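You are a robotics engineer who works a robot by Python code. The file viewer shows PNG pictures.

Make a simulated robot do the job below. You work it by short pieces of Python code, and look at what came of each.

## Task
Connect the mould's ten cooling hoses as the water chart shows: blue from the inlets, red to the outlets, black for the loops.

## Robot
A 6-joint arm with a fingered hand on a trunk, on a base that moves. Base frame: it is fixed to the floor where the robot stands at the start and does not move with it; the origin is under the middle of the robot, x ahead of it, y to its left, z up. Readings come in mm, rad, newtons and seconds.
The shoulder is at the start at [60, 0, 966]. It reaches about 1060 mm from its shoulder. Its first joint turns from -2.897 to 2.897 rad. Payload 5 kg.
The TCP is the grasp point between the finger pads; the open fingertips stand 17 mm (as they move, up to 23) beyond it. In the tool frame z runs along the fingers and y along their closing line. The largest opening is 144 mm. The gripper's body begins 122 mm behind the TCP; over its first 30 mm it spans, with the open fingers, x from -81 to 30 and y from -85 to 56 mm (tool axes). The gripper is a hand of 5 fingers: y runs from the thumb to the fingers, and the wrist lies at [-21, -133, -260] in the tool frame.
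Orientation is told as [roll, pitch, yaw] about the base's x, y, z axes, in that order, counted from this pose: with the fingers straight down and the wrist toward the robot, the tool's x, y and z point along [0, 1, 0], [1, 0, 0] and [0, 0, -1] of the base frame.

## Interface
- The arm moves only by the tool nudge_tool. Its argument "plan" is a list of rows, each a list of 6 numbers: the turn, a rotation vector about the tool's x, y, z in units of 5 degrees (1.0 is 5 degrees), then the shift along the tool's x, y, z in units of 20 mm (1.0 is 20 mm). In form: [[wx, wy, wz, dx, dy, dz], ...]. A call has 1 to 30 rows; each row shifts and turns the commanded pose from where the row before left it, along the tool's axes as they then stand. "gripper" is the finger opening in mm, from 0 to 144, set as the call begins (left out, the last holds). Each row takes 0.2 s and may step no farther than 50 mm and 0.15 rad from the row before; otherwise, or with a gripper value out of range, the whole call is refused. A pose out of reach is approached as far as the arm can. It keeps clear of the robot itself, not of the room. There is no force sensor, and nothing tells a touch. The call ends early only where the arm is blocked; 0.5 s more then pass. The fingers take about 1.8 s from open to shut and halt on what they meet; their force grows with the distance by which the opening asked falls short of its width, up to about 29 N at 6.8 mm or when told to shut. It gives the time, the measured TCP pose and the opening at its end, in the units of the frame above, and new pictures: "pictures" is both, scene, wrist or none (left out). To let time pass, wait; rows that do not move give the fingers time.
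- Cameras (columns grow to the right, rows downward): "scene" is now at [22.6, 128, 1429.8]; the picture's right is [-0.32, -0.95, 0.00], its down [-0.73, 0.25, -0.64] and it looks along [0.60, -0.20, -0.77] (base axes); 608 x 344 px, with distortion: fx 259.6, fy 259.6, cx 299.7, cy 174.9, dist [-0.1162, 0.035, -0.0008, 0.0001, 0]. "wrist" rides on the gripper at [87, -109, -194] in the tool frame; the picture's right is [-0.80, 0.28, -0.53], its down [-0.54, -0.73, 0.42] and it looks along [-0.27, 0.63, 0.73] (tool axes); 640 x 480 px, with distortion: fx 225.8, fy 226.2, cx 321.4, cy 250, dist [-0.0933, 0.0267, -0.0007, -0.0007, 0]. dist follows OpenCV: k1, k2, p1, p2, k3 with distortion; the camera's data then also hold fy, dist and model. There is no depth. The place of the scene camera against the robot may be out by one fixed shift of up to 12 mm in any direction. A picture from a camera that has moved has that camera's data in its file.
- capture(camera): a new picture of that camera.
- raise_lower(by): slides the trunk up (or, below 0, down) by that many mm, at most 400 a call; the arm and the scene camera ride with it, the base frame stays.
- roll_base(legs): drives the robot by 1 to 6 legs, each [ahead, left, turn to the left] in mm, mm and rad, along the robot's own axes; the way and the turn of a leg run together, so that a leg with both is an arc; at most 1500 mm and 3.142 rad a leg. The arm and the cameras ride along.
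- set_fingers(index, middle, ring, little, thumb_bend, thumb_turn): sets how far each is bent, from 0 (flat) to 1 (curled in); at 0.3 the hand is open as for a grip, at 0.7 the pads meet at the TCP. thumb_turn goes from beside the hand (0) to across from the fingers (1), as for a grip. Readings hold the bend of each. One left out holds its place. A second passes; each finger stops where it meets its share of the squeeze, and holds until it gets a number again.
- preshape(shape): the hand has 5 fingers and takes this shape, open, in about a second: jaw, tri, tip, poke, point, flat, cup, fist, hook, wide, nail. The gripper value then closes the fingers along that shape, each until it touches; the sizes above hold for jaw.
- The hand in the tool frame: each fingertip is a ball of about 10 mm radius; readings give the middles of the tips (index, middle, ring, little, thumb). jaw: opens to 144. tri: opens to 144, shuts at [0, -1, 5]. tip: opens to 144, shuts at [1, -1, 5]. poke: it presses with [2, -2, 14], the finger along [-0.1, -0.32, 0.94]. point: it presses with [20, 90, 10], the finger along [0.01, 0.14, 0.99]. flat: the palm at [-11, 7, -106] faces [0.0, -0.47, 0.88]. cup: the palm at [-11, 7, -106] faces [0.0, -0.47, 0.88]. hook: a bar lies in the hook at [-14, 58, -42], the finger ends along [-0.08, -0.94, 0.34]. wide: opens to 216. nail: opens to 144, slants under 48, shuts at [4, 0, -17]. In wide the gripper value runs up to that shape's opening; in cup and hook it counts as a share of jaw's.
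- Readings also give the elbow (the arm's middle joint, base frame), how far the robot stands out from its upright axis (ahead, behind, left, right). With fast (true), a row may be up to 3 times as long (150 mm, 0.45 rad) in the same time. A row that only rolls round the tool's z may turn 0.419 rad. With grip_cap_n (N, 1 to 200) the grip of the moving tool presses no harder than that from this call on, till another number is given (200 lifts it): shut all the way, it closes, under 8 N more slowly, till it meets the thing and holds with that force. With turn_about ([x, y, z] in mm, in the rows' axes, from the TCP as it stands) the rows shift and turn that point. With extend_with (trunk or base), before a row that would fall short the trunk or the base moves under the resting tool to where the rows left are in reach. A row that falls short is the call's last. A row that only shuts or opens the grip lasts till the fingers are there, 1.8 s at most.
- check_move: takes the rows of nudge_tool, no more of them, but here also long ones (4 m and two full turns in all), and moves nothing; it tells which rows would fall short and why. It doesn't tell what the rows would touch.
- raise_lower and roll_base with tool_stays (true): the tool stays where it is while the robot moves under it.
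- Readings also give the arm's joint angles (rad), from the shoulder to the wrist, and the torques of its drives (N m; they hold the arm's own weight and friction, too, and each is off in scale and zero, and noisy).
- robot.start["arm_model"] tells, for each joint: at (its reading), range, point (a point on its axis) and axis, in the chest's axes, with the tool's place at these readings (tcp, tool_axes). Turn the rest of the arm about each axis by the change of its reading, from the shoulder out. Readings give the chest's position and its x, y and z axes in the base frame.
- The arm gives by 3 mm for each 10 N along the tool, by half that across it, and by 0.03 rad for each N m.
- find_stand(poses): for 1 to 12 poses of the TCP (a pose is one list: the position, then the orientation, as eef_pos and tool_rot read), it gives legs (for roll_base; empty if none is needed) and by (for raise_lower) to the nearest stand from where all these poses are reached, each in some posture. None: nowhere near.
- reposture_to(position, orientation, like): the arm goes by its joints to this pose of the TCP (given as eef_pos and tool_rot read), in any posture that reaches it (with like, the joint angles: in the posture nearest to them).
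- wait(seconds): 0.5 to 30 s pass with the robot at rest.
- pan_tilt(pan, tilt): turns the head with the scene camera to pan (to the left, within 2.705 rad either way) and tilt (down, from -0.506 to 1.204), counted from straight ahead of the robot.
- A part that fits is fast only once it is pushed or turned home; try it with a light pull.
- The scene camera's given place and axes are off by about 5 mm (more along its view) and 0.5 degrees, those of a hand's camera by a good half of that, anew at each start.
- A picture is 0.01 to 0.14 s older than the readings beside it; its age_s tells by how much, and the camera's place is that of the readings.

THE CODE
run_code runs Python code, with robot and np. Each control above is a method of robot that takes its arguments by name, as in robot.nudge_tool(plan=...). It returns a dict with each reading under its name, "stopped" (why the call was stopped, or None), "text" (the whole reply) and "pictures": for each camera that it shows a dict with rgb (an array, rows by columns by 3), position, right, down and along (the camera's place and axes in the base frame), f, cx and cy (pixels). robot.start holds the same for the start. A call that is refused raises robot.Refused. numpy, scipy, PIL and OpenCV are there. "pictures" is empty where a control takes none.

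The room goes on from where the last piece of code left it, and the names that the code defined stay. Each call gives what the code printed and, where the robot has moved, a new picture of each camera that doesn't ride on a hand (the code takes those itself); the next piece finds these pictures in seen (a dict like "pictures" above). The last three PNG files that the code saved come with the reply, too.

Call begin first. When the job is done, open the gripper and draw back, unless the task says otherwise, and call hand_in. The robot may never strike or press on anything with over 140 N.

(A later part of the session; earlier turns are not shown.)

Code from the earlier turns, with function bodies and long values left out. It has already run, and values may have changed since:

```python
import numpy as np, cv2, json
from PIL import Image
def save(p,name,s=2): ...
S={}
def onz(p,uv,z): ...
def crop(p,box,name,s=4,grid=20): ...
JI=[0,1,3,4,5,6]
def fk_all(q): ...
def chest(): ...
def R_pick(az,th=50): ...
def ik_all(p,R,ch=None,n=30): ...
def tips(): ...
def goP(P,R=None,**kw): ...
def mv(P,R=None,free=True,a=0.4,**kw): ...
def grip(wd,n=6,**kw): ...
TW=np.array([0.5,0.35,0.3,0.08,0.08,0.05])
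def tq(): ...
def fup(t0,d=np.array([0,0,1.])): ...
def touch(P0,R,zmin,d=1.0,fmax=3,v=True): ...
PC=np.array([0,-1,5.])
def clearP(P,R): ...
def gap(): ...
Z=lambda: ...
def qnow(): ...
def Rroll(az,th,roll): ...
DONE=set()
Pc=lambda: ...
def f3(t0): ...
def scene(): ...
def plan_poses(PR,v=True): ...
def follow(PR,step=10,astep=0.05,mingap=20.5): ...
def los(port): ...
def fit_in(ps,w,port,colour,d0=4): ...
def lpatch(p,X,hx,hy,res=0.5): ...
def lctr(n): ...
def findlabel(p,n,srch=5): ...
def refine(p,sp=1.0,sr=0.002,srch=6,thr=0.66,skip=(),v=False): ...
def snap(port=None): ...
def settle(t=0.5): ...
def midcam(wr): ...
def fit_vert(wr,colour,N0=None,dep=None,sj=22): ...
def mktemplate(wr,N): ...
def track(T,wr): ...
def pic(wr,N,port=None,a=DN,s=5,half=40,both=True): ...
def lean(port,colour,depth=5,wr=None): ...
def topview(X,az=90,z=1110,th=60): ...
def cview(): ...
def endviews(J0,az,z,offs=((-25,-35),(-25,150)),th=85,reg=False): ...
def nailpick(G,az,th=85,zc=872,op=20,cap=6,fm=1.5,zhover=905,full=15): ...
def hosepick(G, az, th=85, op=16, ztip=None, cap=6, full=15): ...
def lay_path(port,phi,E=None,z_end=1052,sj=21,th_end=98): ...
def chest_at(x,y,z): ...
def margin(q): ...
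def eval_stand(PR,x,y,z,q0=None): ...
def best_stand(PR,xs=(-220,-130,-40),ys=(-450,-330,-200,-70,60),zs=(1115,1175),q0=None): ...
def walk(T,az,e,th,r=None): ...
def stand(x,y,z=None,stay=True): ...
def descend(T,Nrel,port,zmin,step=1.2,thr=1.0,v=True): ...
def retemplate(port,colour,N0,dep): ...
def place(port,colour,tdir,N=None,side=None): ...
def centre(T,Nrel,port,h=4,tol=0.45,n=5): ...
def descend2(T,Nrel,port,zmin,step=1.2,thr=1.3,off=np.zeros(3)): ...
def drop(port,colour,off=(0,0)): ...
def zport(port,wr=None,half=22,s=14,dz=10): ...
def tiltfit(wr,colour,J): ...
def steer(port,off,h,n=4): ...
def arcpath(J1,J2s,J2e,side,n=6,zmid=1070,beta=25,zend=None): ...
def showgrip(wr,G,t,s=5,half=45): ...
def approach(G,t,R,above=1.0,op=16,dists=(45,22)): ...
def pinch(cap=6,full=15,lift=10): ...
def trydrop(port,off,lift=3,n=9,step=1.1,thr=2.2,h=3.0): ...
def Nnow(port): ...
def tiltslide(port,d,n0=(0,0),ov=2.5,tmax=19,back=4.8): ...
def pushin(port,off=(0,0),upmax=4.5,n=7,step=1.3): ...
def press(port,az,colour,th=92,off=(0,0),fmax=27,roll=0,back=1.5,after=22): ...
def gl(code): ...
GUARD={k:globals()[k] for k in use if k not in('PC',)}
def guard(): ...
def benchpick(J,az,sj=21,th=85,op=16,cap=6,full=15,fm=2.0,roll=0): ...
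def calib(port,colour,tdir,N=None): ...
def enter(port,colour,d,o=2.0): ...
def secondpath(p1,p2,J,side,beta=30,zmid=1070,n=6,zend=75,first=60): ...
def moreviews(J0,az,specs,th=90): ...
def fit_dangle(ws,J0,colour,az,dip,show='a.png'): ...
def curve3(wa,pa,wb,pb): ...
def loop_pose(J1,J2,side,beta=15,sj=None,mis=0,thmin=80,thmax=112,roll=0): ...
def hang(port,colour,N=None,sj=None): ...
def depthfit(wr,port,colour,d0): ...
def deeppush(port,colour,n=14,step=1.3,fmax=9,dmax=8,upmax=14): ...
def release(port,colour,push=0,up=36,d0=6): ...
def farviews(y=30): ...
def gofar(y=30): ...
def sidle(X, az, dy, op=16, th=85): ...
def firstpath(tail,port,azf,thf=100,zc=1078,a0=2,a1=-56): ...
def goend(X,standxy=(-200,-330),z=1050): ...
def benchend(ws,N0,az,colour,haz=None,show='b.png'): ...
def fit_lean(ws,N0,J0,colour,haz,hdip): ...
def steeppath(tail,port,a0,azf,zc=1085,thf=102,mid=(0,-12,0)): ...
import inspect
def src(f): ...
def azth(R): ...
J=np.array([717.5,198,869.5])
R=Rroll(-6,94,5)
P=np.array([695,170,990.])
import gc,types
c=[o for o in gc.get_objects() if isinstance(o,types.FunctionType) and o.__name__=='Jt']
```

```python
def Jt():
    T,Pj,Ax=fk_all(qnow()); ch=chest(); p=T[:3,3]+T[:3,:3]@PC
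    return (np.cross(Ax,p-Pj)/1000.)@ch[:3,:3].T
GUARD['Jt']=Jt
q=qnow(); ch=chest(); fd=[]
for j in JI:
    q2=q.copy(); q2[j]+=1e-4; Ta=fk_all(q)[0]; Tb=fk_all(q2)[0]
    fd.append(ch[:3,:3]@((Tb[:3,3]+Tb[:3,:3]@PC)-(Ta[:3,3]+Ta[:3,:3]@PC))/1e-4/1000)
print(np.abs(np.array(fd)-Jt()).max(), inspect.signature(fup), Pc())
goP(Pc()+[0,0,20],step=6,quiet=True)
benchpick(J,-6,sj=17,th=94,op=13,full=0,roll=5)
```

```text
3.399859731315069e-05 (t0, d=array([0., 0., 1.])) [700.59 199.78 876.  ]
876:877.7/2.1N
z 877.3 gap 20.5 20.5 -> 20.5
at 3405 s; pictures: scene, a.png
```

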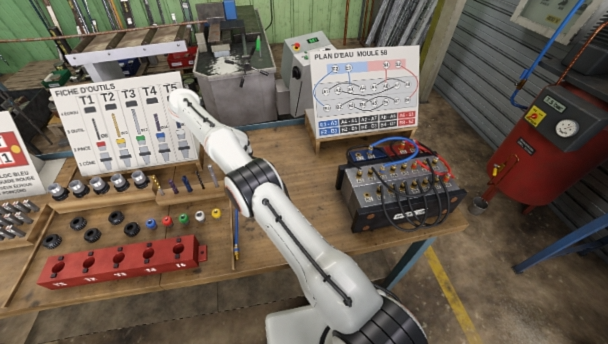

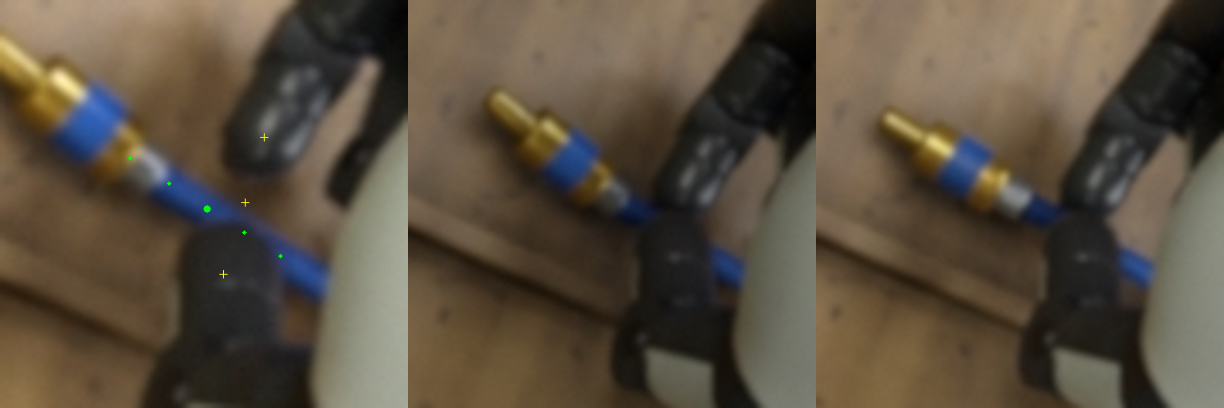

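```python
goP(Pc()+[0,0,-8],step=3,quiet=True)
goP(Pc()+[2,-25,0],step=4,quiet=True); i0=Z(); print(gap())
R2=Rroll(-2,90,2)
goP(Pc()+[8,-60,0],R2,step=5,quiet=True); i1=Z(); print(gap())
Image.fromarray(np.hstack([i0,i1])).save('b.png')
s=scene(); crop(s,(210,130,330,280),'c.png',s=6,grid=10)
```

```text
20.467290978534507
20.467290978534507
at 3412 s; pictures: scene, b.png, c.png
```

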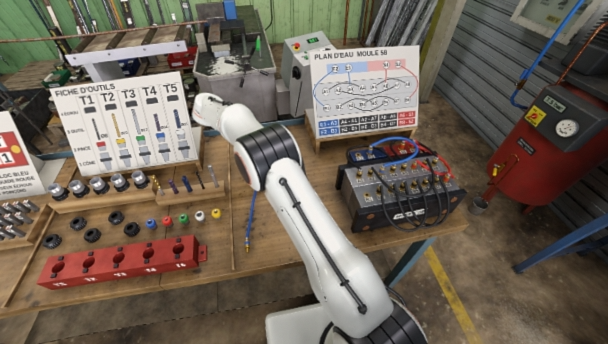

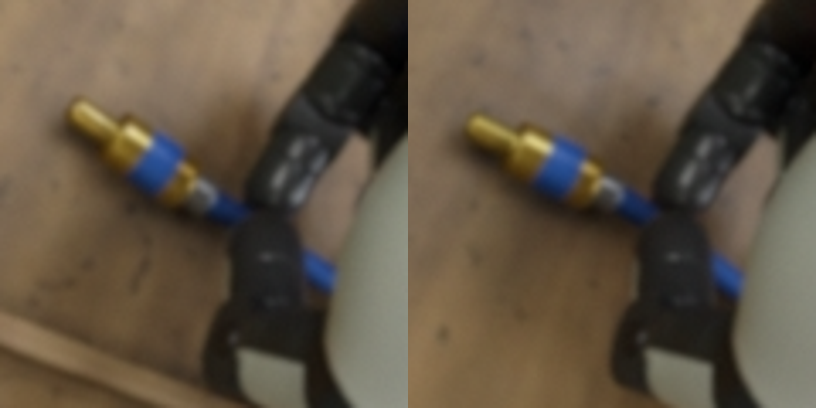

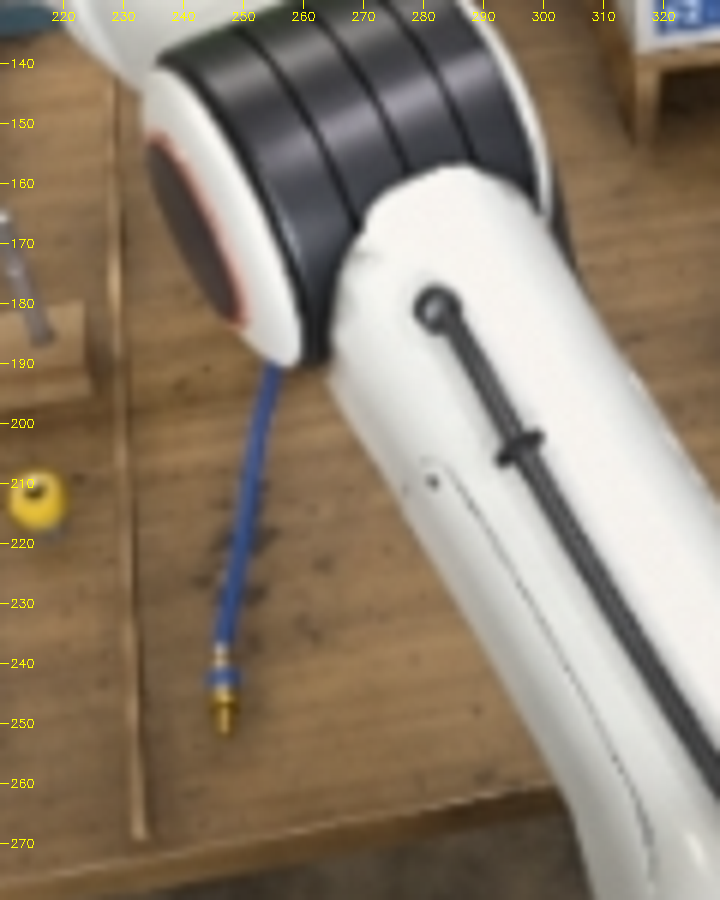

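```python
goP(Pc()+[2,-52,0],step=5,quiet=True)
goP(Pc()+[0,0,-3],step=3,quiet=True); grip(16,n=6,grip_cap_n=15)
mv(Pc()+[0,0,45],step=10)
ws=farviews(60)
s=scene(); crop(s,(210,130,330,280),'c.png',s=6,grid=10)
```

```text
at 3423 s; pictures: scene, a.png, c.png
```

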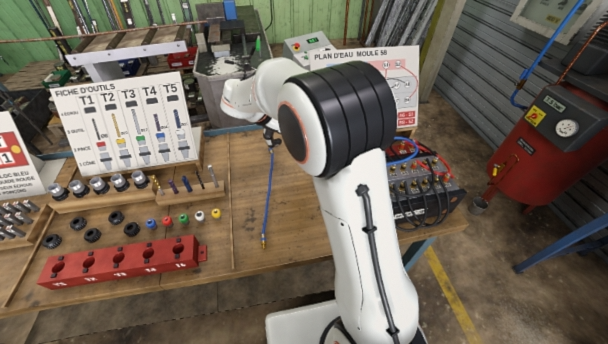

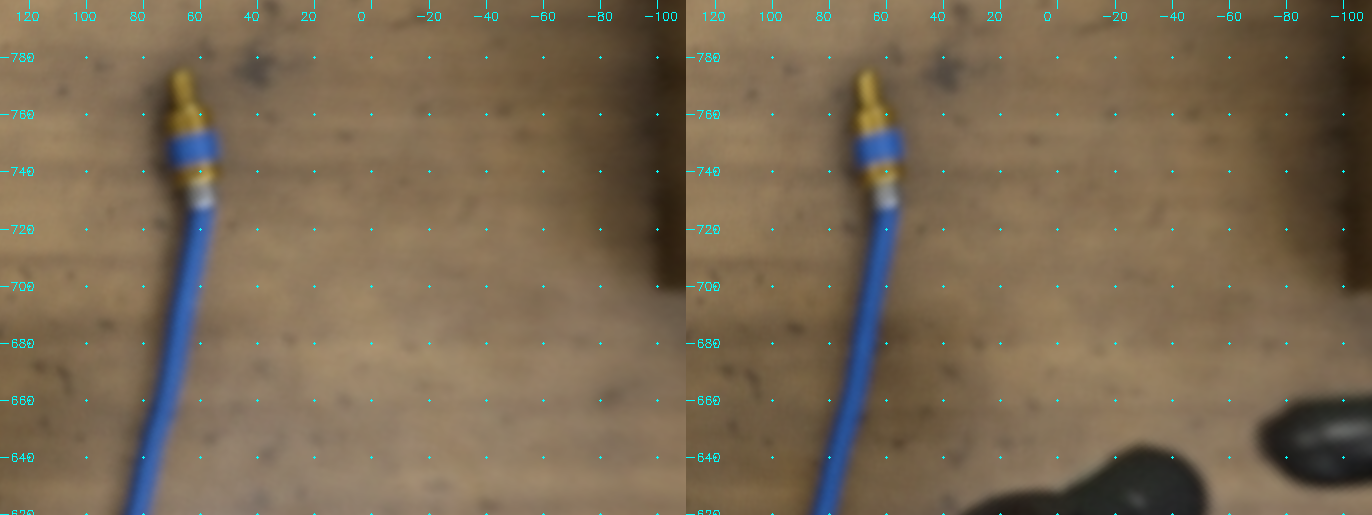

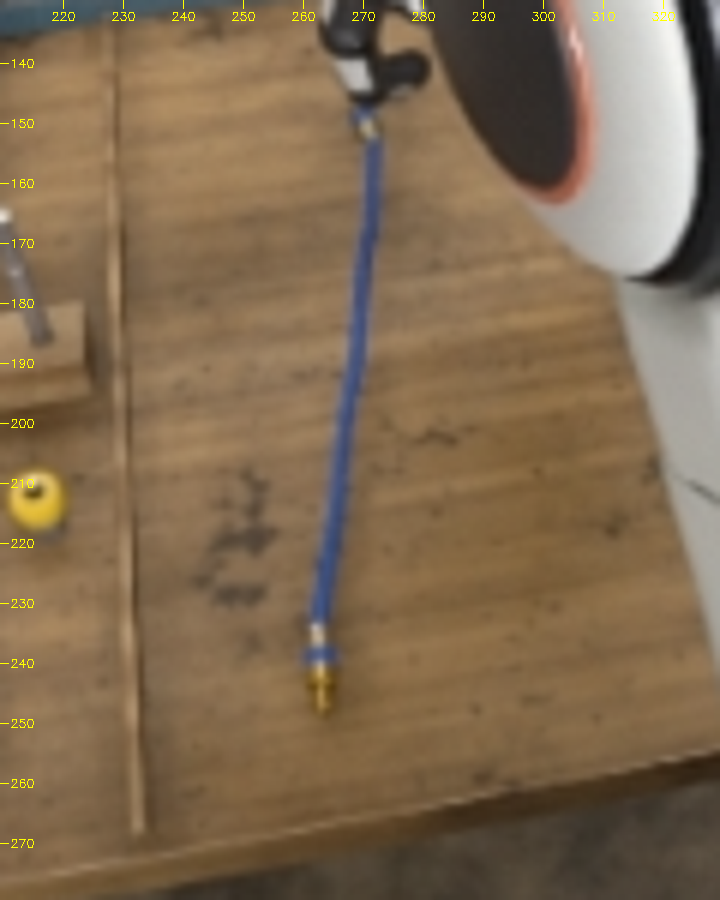

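```python
J,t,az=benchend(ws,(775,66.5),9,'blue',haz=-11)
tail=onz(s,(262.5,233),869.5); print(tail)
S['sj']=17
benchpick(J,az,sj=17,full=11,roll=-3,fm=2.5)
print(tips()[0]-PC, tips()[4]-PC)
PR=steeppath(tail,'B1',az,-84,zc=1075,mid=(0,-6,0))
plan_poses(PR)
```

```text
N [773.95  67.06 869.5 ] az 8.2 e 0.15 J [726.44  60.25 869.5 ] hose az -9.4 dip -4.6 [-0.04 -0.18 -0.19] sc 0.83
[389.93 136.73 869.5 ]
876:874.3/-0.2N 875:872.5/0.3N 874:872.9/0.2N 873:872.8/0.4N 872:871.1/1.6N 871:871.0/2.9N
z 871.2 gap 24.5 24.5 -> 22.8
[ 2.1 10.3  2.3] [  0.6 -12.2  -0.9]
[707. 101. 920.] [-0.4   0.94  1.06 -1.15  1.71  1.79] 0.000 0.05 (76.8, 'bench', 'thumb') (np.float64(47.1), 'bench')
[ 682.  104. 1000.] [-0.43  0.74  1.21 -1.18  1.73  1.82] 0.000 0.07 (104.0, 'drills', 'thumb') (np.float64(120.5), 'drills')
[ 636.   50. 1059.] [-0.39  0.56  1.36 -1.22  1.85  1.94] 0.000 0.05 (161.7, 'drills', 'thumb') (np.float64(171.0), 'drills')
[ 612.   38. 1081.] [-0.38  0.51  1.39 -1.24  1.93  1.94] 0.000 0.04 (182.8, 'drills', 'thumb') (np.float64(181.5), 'plateB')
[ 559.  -32. 1085.] [-0.26  0.46  1.44 -1.23  2.13  2.01] 0.000 0.05 (150.2, 'plateB', 'idx') (np.float64(131.3), 'plateB')
[ 511.  -72. 1087.] [-0.13  0.42  1.48 -1.17  2.27  1.99] 0.000 0.05 (144.8, 'plateB', 'idx') (np.float64(115.1), 'plateB')
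[ 453. -125. 1081.] [ 0.07  0.35  1.58 -1.05  2.31  1.91] 0.000 0.07 (128.8, 'mould', 'idx') (np.float64(98.6), 'mould')
[ 396. -166. 1075.] [ 0.28  0.29  1.68 -0.94  2.34  1.82] 0.000 0.07 (119.7, 'mould', 'thumb') (np.float64(90.9), 'mould')
18 None
at 3438 s; pictures: scene, b.png, a.png
```

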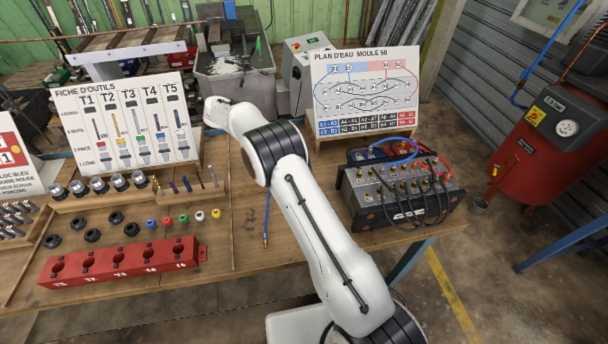

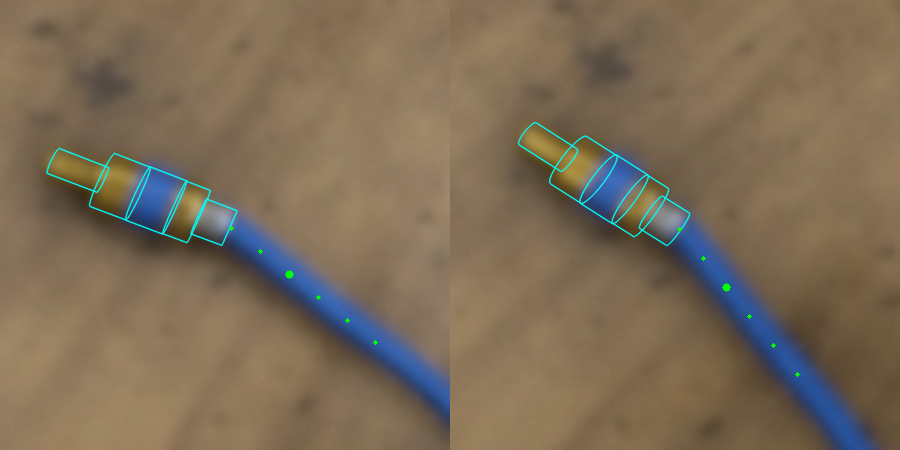

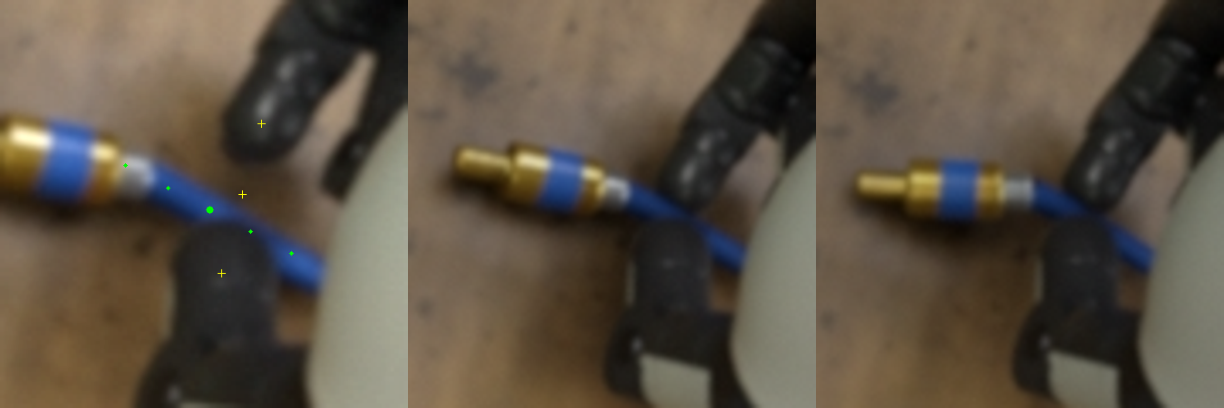

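```python
PR=steeppath(tail,'B1',-14,-84,zc=1072,mid=(0,-6,0))
PR=PR[:2]+[walk(tail,-19,34,75,r=322),walk(tail,-31,40,74,r=322)]+PR[4:]
plan_poses(PR)
follow(PR)
print(gap())
mv(PR[-1][0]+[0,0,-14],R_pick(-84,104),step=6)
settle(3)
s=scene(); save(s,'a.png',2)
N=hang('B1','blue')
```

```text
[703.  76. 920.] [-0.36  0.93  1.07 -1.15  1.74  1.81] 0.000 0.05 (76.8, 'bench', 'thumb') (np.float64(47.1), 'bench')
[ 679.   81. 1000.] [-0.4   0.73  1.21 -1.18  1.76  1.84] 0.000 0.07 (123.3, 'drills', 'thumb') (np.float64(127.6), 'bench')
[ 642.   50. 1050.] [-0.38  0.59  1.33 -1.22  1.85  1.92] 0.000 0.05 (156.6, 'wchart', 'idx') (np.float64(163.9), 'wstand')
[ 601.   10. 1076.] [-0.34  0.51  1.4  -1.24  1.98  1.98] 0.000 0.05 (168.0, 'plateB', 'idx') (np.float64(156.1), 'plateB')
[ 559.  -32. 1085.] [-0.26  0.46  1.44 -1.23  2.13  2.01] 0.000 0.05 (150.2, 'plateB', 'idx') (np.float64(131.3), 'plateB')
[ 511.  -72. 1087.] [-0.13  0.42  1.48 -1.17  2.27  1.99] 0.000 0.05 (144.8, 'plateB', 'idx') (np.float64(115.1), 'plateB')
[ 453. -125. 1079.] [ 0.07  0.35  1.58 -1.05  2.3   1.92] 0.000 0.07 (127.3, 'mould', 'idx') (np.float64(97.1), 'mould')
[ 396. -166. 1072.] [ 0.28  0.29  1.68 -0.93  2.32  1.83] 0.000 0.07 (116.7, 'mould', 'thumb') (np.float64(87.9), 'mould')
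16 None
22.77586441828279
marks 2 nose [ 1.33  1.19 30.53] e 0.19 swivel-tips [  1.59 -15.08  -5.62] tilt [-0.37 -0.92  0.01] cam [119.1  -91.72 238.08] gap 22.8
at 3460 s; pictures: scene, a.png, b.png
```

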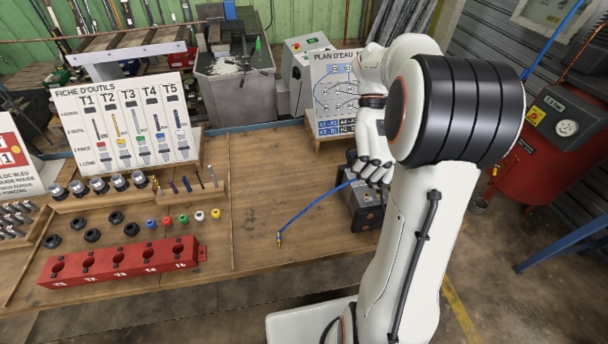

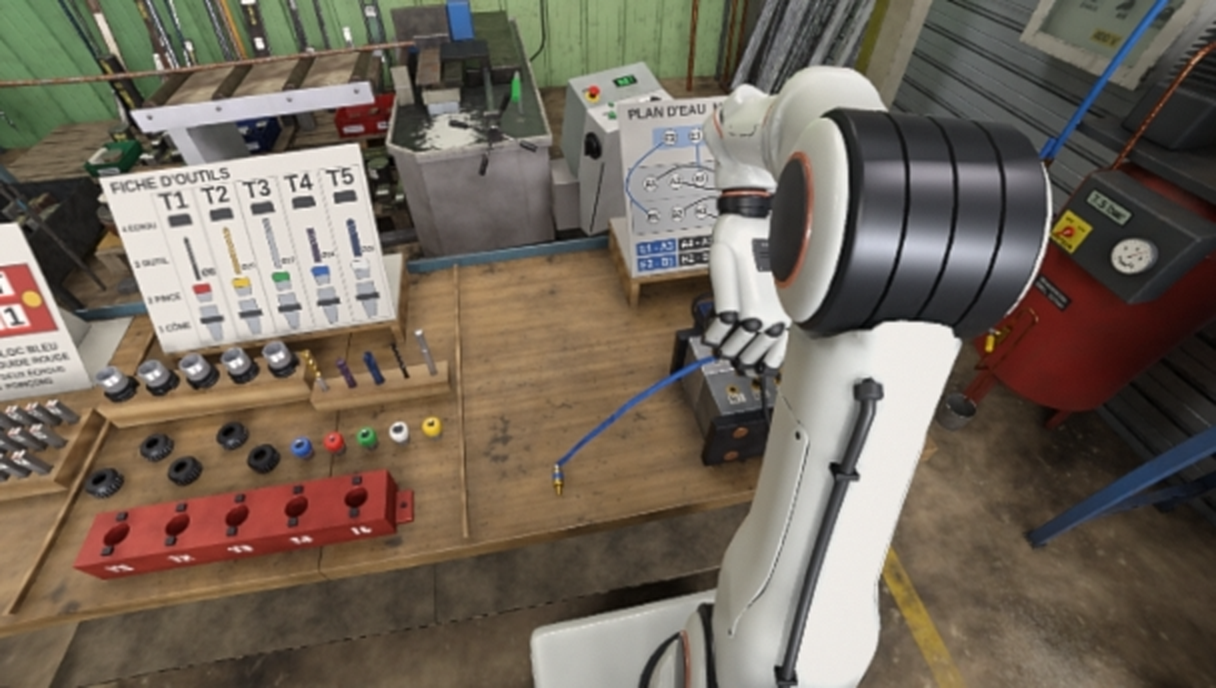

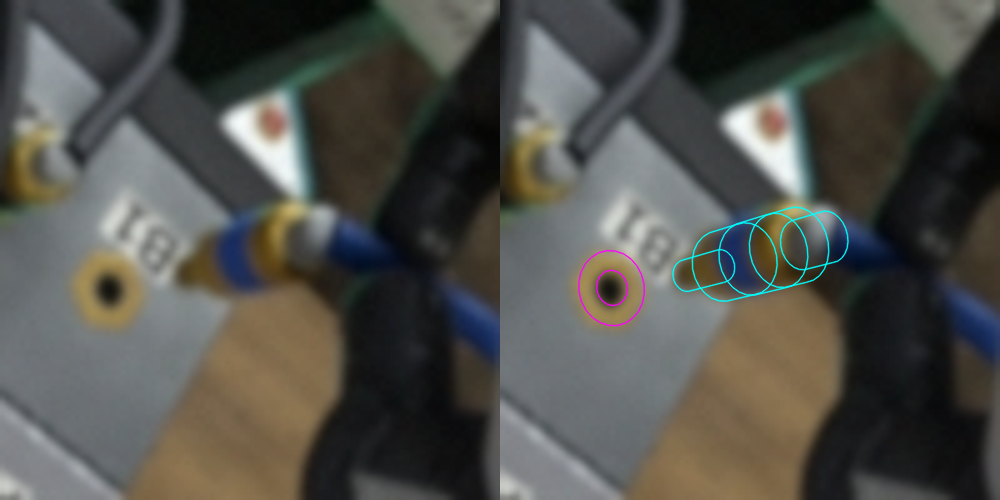

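```python
calib('B1','blue',(-3,12),N)
dep=enter('B1','blue',(-0.79,0.61),o=1.4)
print(dep)
```

```text
marks 1 at [-3.44 12.32  7.27] e 0.20 swivel-tips [  1.69 -16.08  -5.44] gap 22.8
   7.0:1.1/0.9
touch at 8.1
steer [-7.54 15.06  5.14] 0
steer [-1.85  1.15  3.96] 3
   1.7:-0.9/-1.1 -0.1:-0.9/-1.0 -0.6:-0.9/-1.2 -1.3:-0.7/-1.0 -1.3:-0.8/-1.1 -3.3:-0.8/-1.2 -4.4:-0.2/-1.1 -7.1:-1.5/-1.4 -7.0:-1.3/-1.5 -8.6:-0.7/-1.1
B1 first depth 8.8 xy [-0.95  0.06]
8.802903160777925
at 3483 s; pictures: scene, b.png
```

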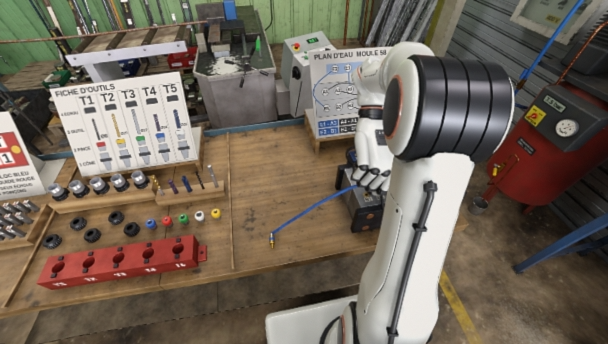

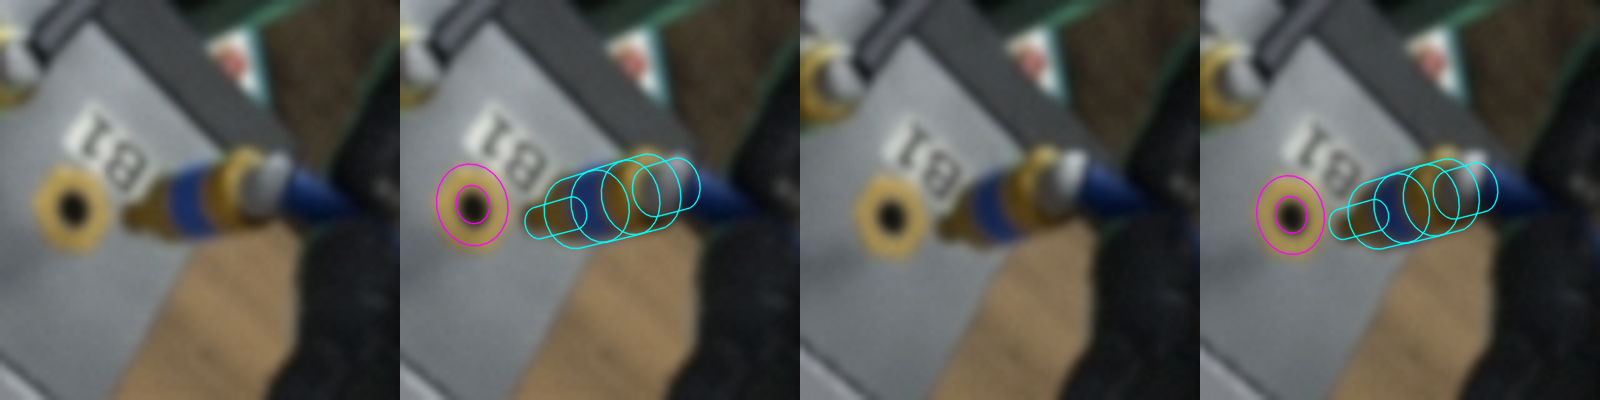

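```python
wr=snap('B1'); i0=zport('B1',wr,half=24,s=14,dz=16)[0]
Image.fromarray(i0).save('a.png')
print(depthfit(wr,'B1','blue',1))
goP(Pc()+[0,0,14],step=3,quiet=True); settle(3)
N=hang('B1','blue')
```

```text
(np.float64(8.820809584122202), np.float64(-2.296342386016862), 0.2430574893951416)
marks 2 nose [ 2.94 -3.52 11.37] e 0.21 swivel-tips [  1.55 -14.68  -5.86] tilt [-0.11 -1.49  0.02] cam [120.71 -96.83 219.2 ] gap 22.8
at 3487 s; pictures: scene, a.png, b.png
```

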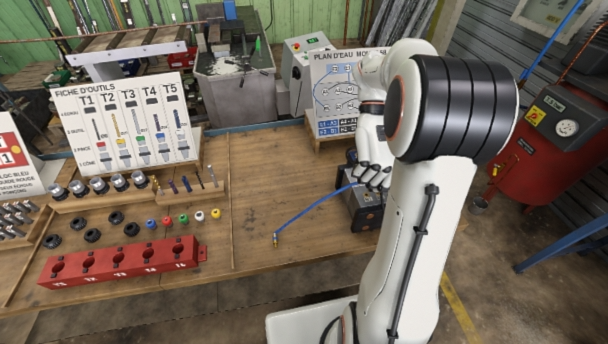

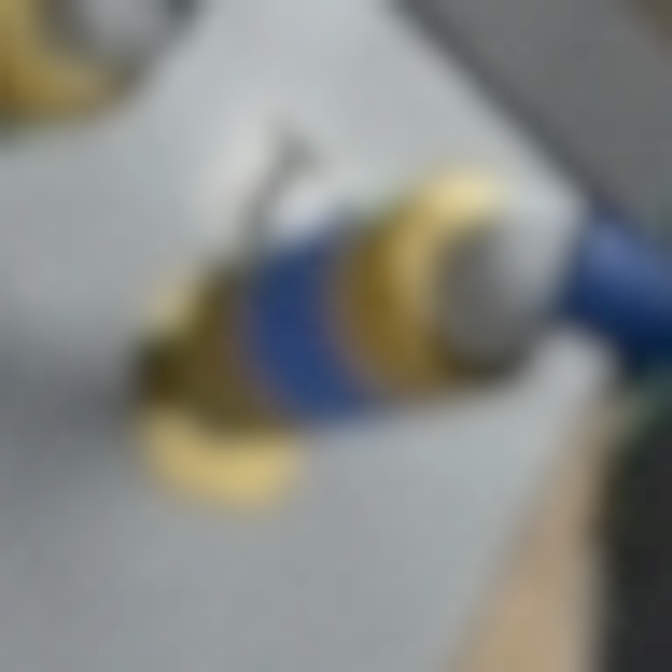

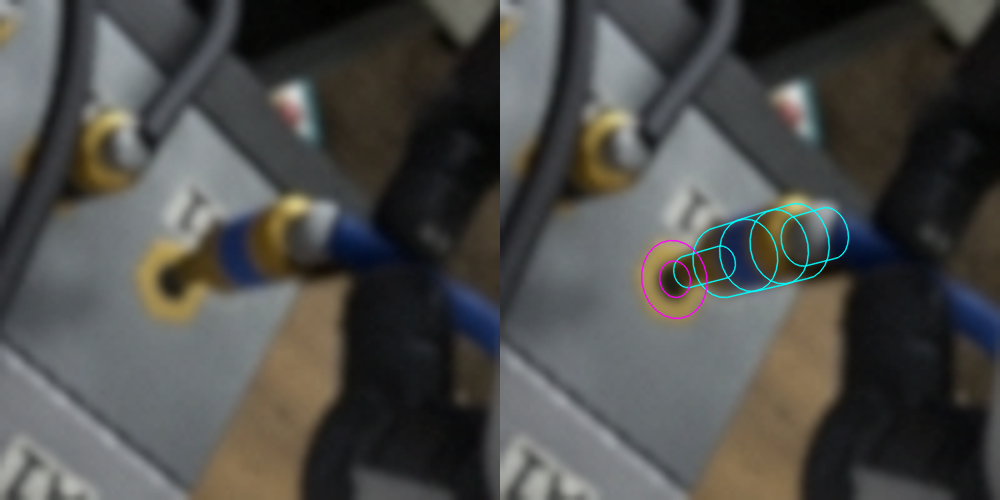

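```python
calib('B1','blue',(-3,12),N)
```

```text
marks 1 at [-4.49 11.64  7.03] e 0.20 swivel-tips [  1.56 -14.87  -5.83] gap 22.8
   7.8:-0.1/-0.1 4.9:-0.3/0.1 3.8:-0.1/-0.6 3.3:-0.1/-0.3 1.2:-0.1/-0.0 1.1:-0.1/-0.2 -0.6:-0.4/0.1 -0.6:0.1/-0.1 -2.3:-0.0/-0.2 -3.8:1.2/0.0
touch at -2.5
at 3501 s; pictures: scene
```

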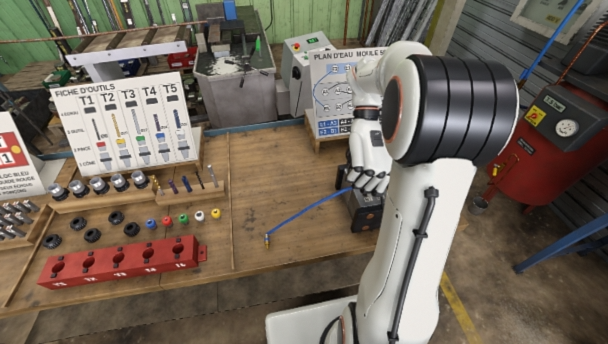

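```python
dep=enter('B1','blue',(-0.79,0.61),o=1.2)
print(dep)
wr=snap('B1'); i0=zport('B1',wr,half=24,s=14,dz=16)[0]
Image.fromarray(i0).save('c.png')
```

```text
steer [-2.18 12.04  5.32] 0
steer [-0.53  0.6   2.9 ] 3
   1.7:0.1/-0.8 0.0:-0.1/-0.9 -1.5:-0.0/-0.2 -1.5:0.1/-0.1 -3.2:0.3/-0.1 -3.6:0.5/-0.1 -4.8:1.4/-0.2 -5.8:2.0/-0.4
B1 first depth 3.9 xy [0.8  1.07]
3.930624851772471
at 3513 s; pictures: scene, b.png, c.png
```

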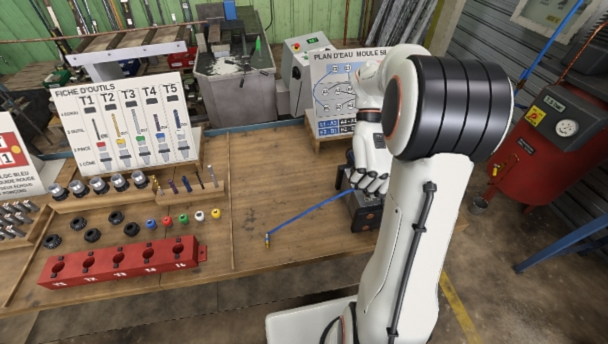

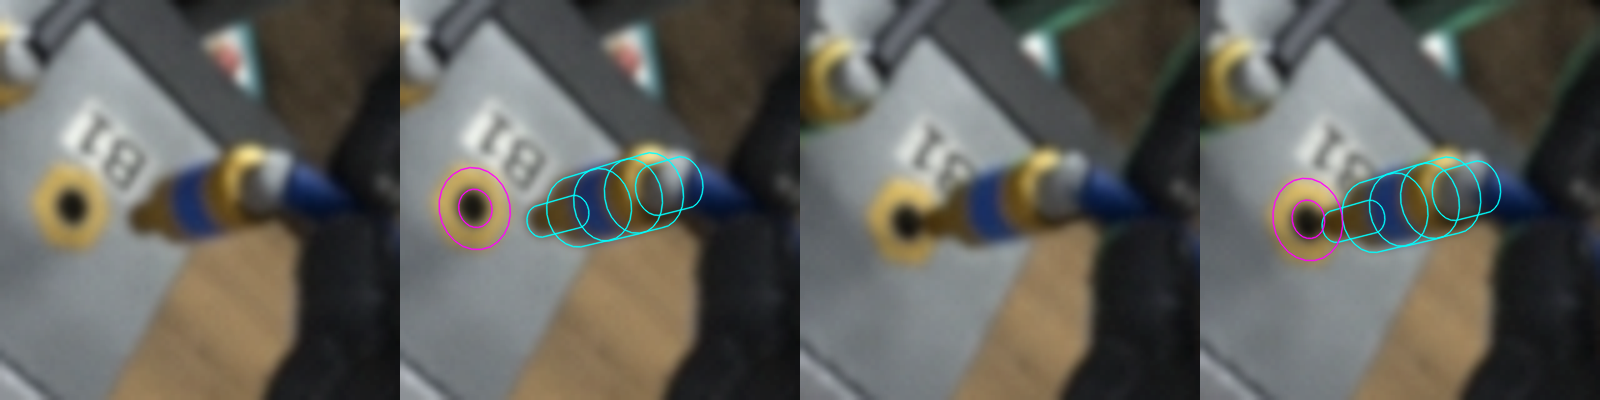

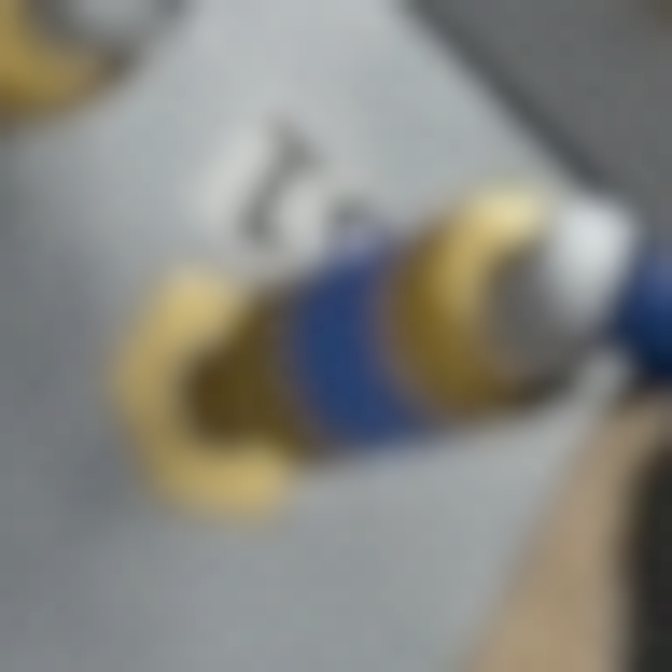

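```python
r=deeppush('B1','blue',n=11,fmax=7,dmax=8.2,upmax=9)
print(r)
```

```text
N [-0.35 -0.38 -5.83] depth 3.8 ac -0.6 e 0.24 tips [-3.7  15.38 46.06] F [ 0.1 -0.4  1.6] gap 23.3
N [-0.31  0.13 -6.91] depth 4.5 ac -0.3 e 0.23 tips [-3.57 15.68 44.75] F [-0.1 -0.3  2.6] gap 23.3
N [-0.07 -0.22 -7.97] depth 5.0 ac -0.9 e 0.23 tips [-3.48 15.32 43.8 ] F [-0.  -0.6  2. ] gap 23.3
N [  0.33   0.83 -10.42] depth 5.7 ac 0.8 e 0.22 tips [-2.47 16.3  41.06] F [ 0.1 -0.7  2.9] gap 22.1
N [  0.28  -0.17 -11.27] depth 6.7 ac -0.5 e 0.23 tips [-1.6  15.62 40.37] F [-0.  -0.6  2.8] gap 24.1
N [ -1.04   0.46 -11.57] depth 4.2 ac -0.2 e 0.21 tips [-2.66 16.62 40.57] F [-0.2 -0.4  3.8] gap 22.4
N [ -0.79   0.31 -13.72] depth 6.8 ac -0.1 e 0.22 tips [-2.29 16.28 38.63] F [ 0.5 -0.5  1.3] gap 22.6
N [  0.16  -0.3  -14.91] depth 8.9 ac -0.2 e 0.23 tips [-1.33 15.51 37.32] F [-0.2 -0.5  2.8] gap 22.6
8.898478968575418
at 3518 s; pictures: scene, a.png
```

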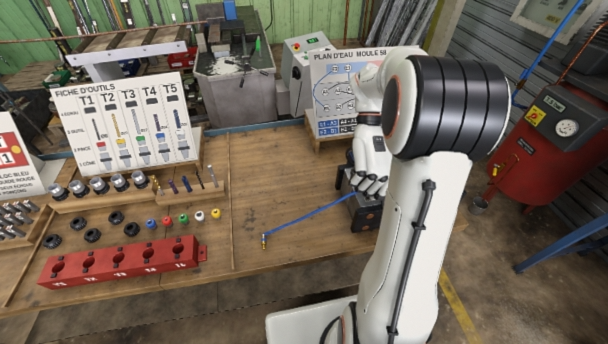

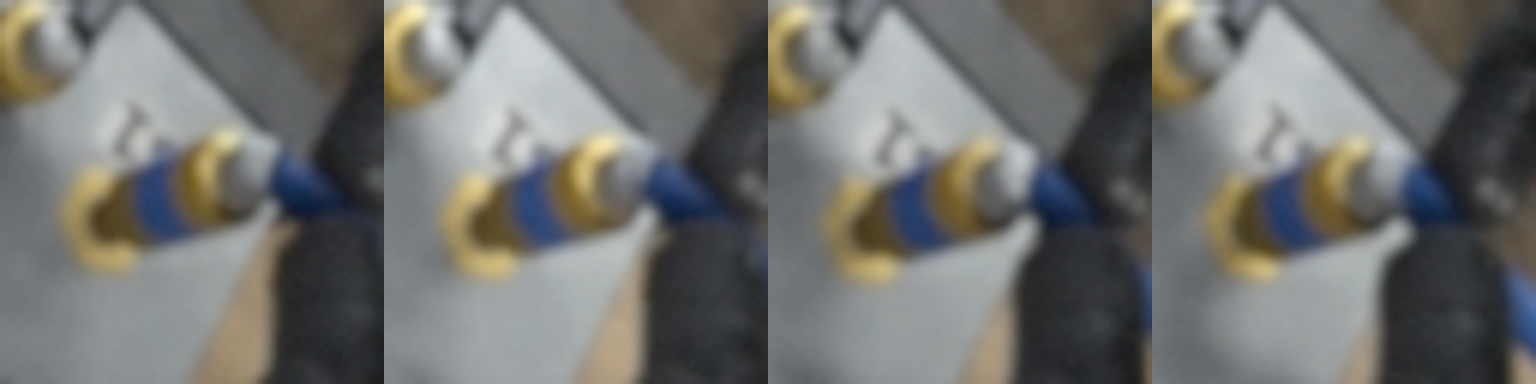

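```python
top=release('B1','blue',push=1.0,d0=8.5)
print(top)
```

```text
depth/ac/e [6.27 0.61 0.27]
lean: top at [-2.04  2.53 39.37] e 0.25
[-2.04  2.53]
at 3533 s; pictures: scene, a.png
```

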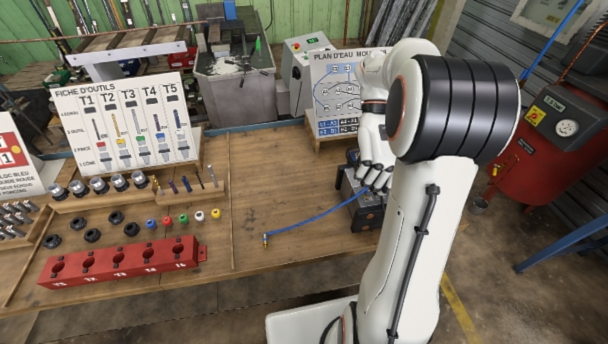

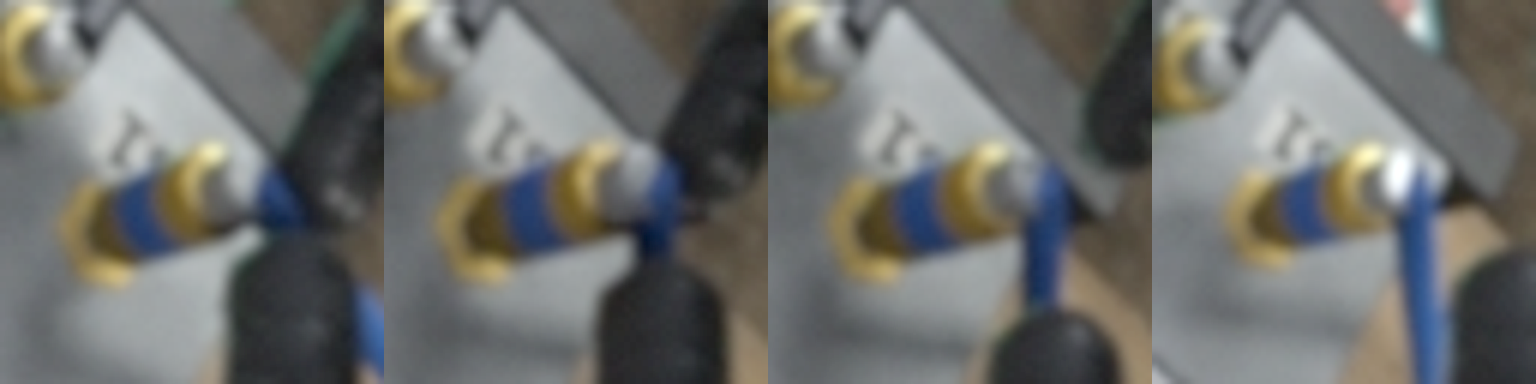

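```python
r=press('B1',-80,'blue',off=top*0.6,fmax=30)
print(r)
```

```text
B1 press 58.9/1 55.8/1 54.6/1 54.6/2 51.6/4 51.4/5 51.2/6 49.8/10 47.8/12 48.0/13 44.7/13 43.0/13 43.1/17 43.1/21 42.8/26 42.6/29 42.4/35 F [-2.73  2.19 34.95] xy [0.34 1.83] gap 15.8
B1 depth 12.7 e 0.22
12.747814512673488
at 3553 s; pictures: scene, a.png
```

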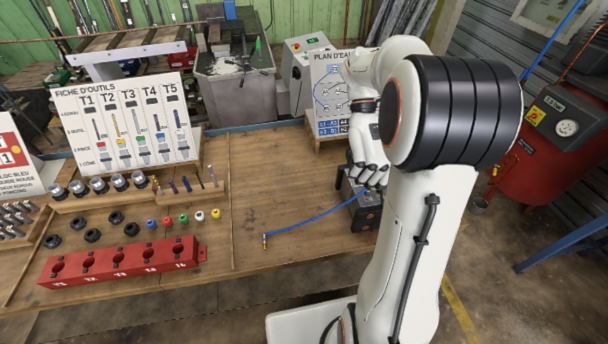

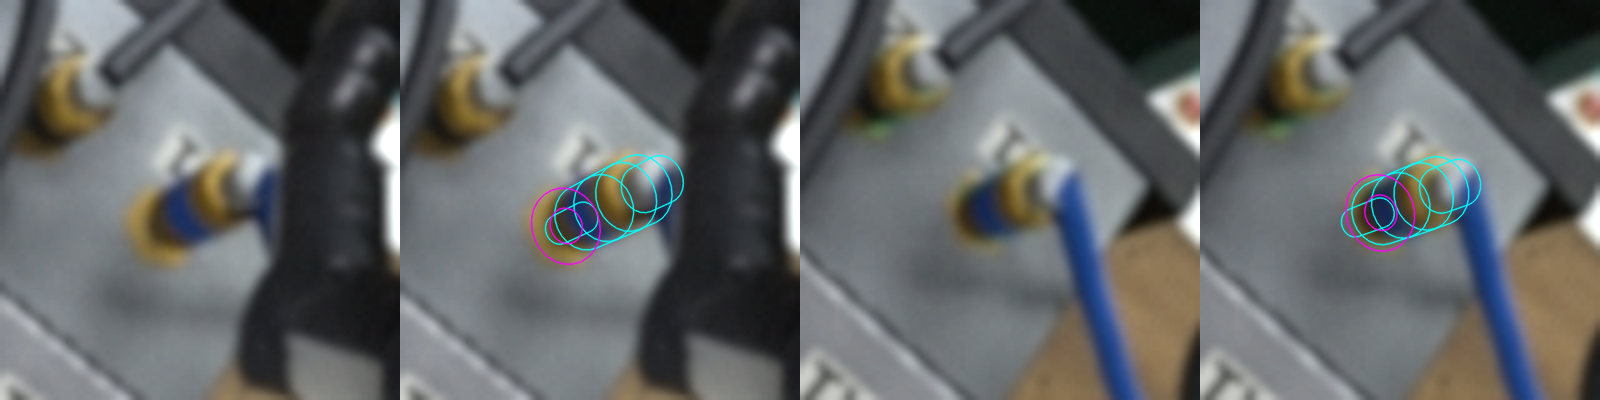

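```python
DONE.add('B1')
s=scene(); X=onz(s,(264,234.5),870); print(X)
mv(Pc()+[10,10,70],R_pick(-72,92))
w1,s=goend((X[0],X[1],885),standxy=(-215,-290),z=1020)
save(w1,'a.png',2); save(s,'b.png',2)
```

```text
[383.52 132.26 870.  ]
stand [-213.3, -285.6, 0.001] [-214.5, -284.2, 1113.8] [-0.2   0.47  1.28 -1.26  1.98  1.35]
at 3574 s; pictures: scene, a.png, b.png
```

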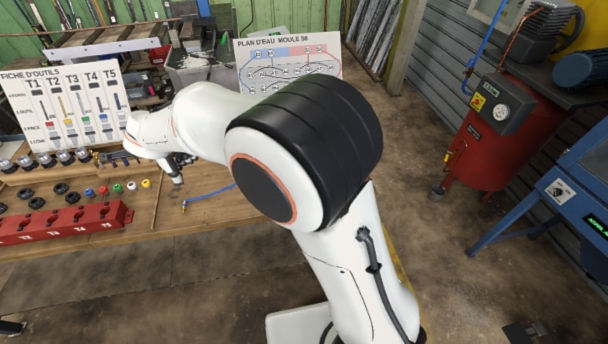

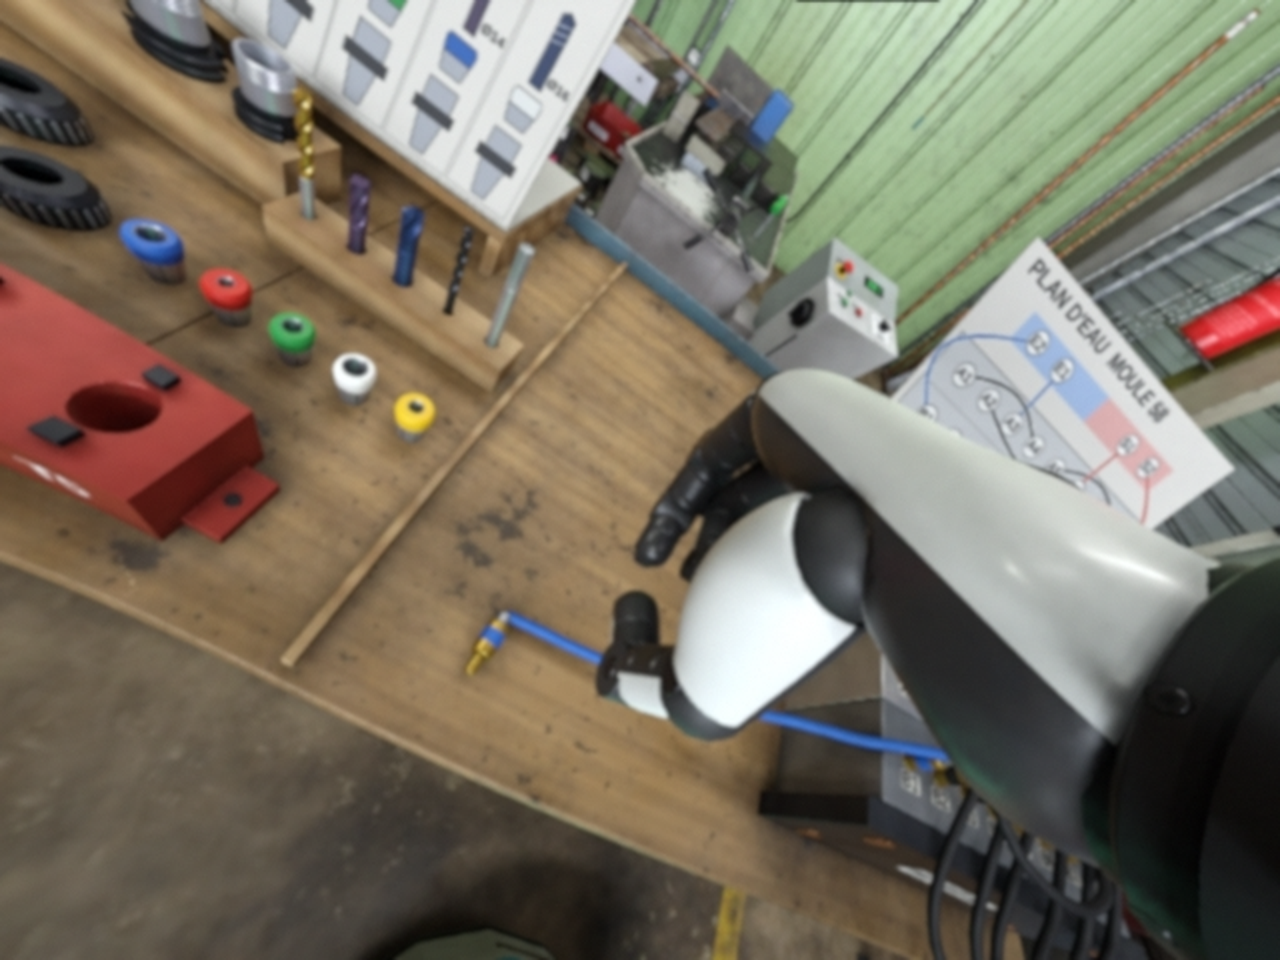

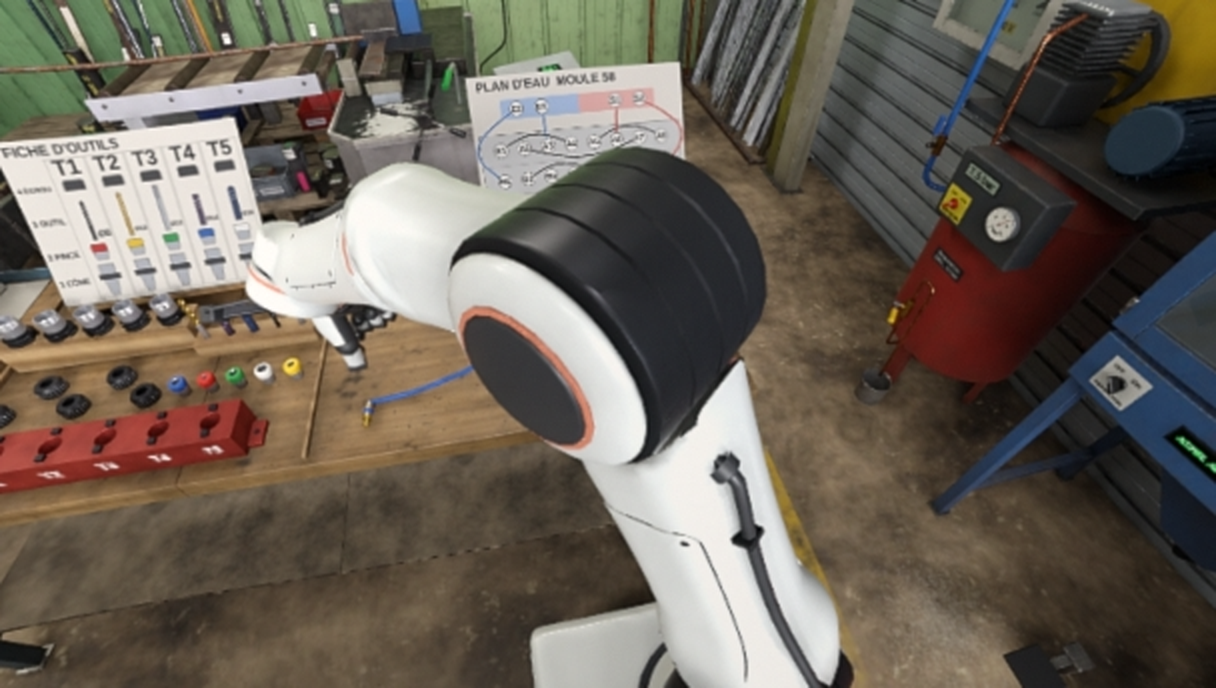

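```python
J0=onz(w1,(253.5,307.5),870); N0=onz(w1,(235,336.5),868); print(J0,N0,np.linalg.norm(J0-N0))
ws=[w1]+moreviews(J0,90,((-30,90,985),(0,10,950)))
r=fit_lean(ws,N0,J0,'blue',88,8); print(r)
```

```text
[383.71 129.19 870.  ] [337.04 131.94 868.  ] 46.80105122652671
marks 0
marks 0
fit N [337.11 134.59 871.2 ] az 173.9 dip -0.1 e 0.18
J [384.84 129.45 871.13] hose az 91.5 dip 0.8 off [-0.1   0.44 -0.15] sc 0.65 at edge [ 392.18 -151.    874.88]
(array([384.73, 129.89, 870.98]), array([-0.03,  1.  , -0.01]), np.float64(91.51823413240022), np.float64(0.7958369994142229))
at 3577 s; pictures: scene, a.png
```

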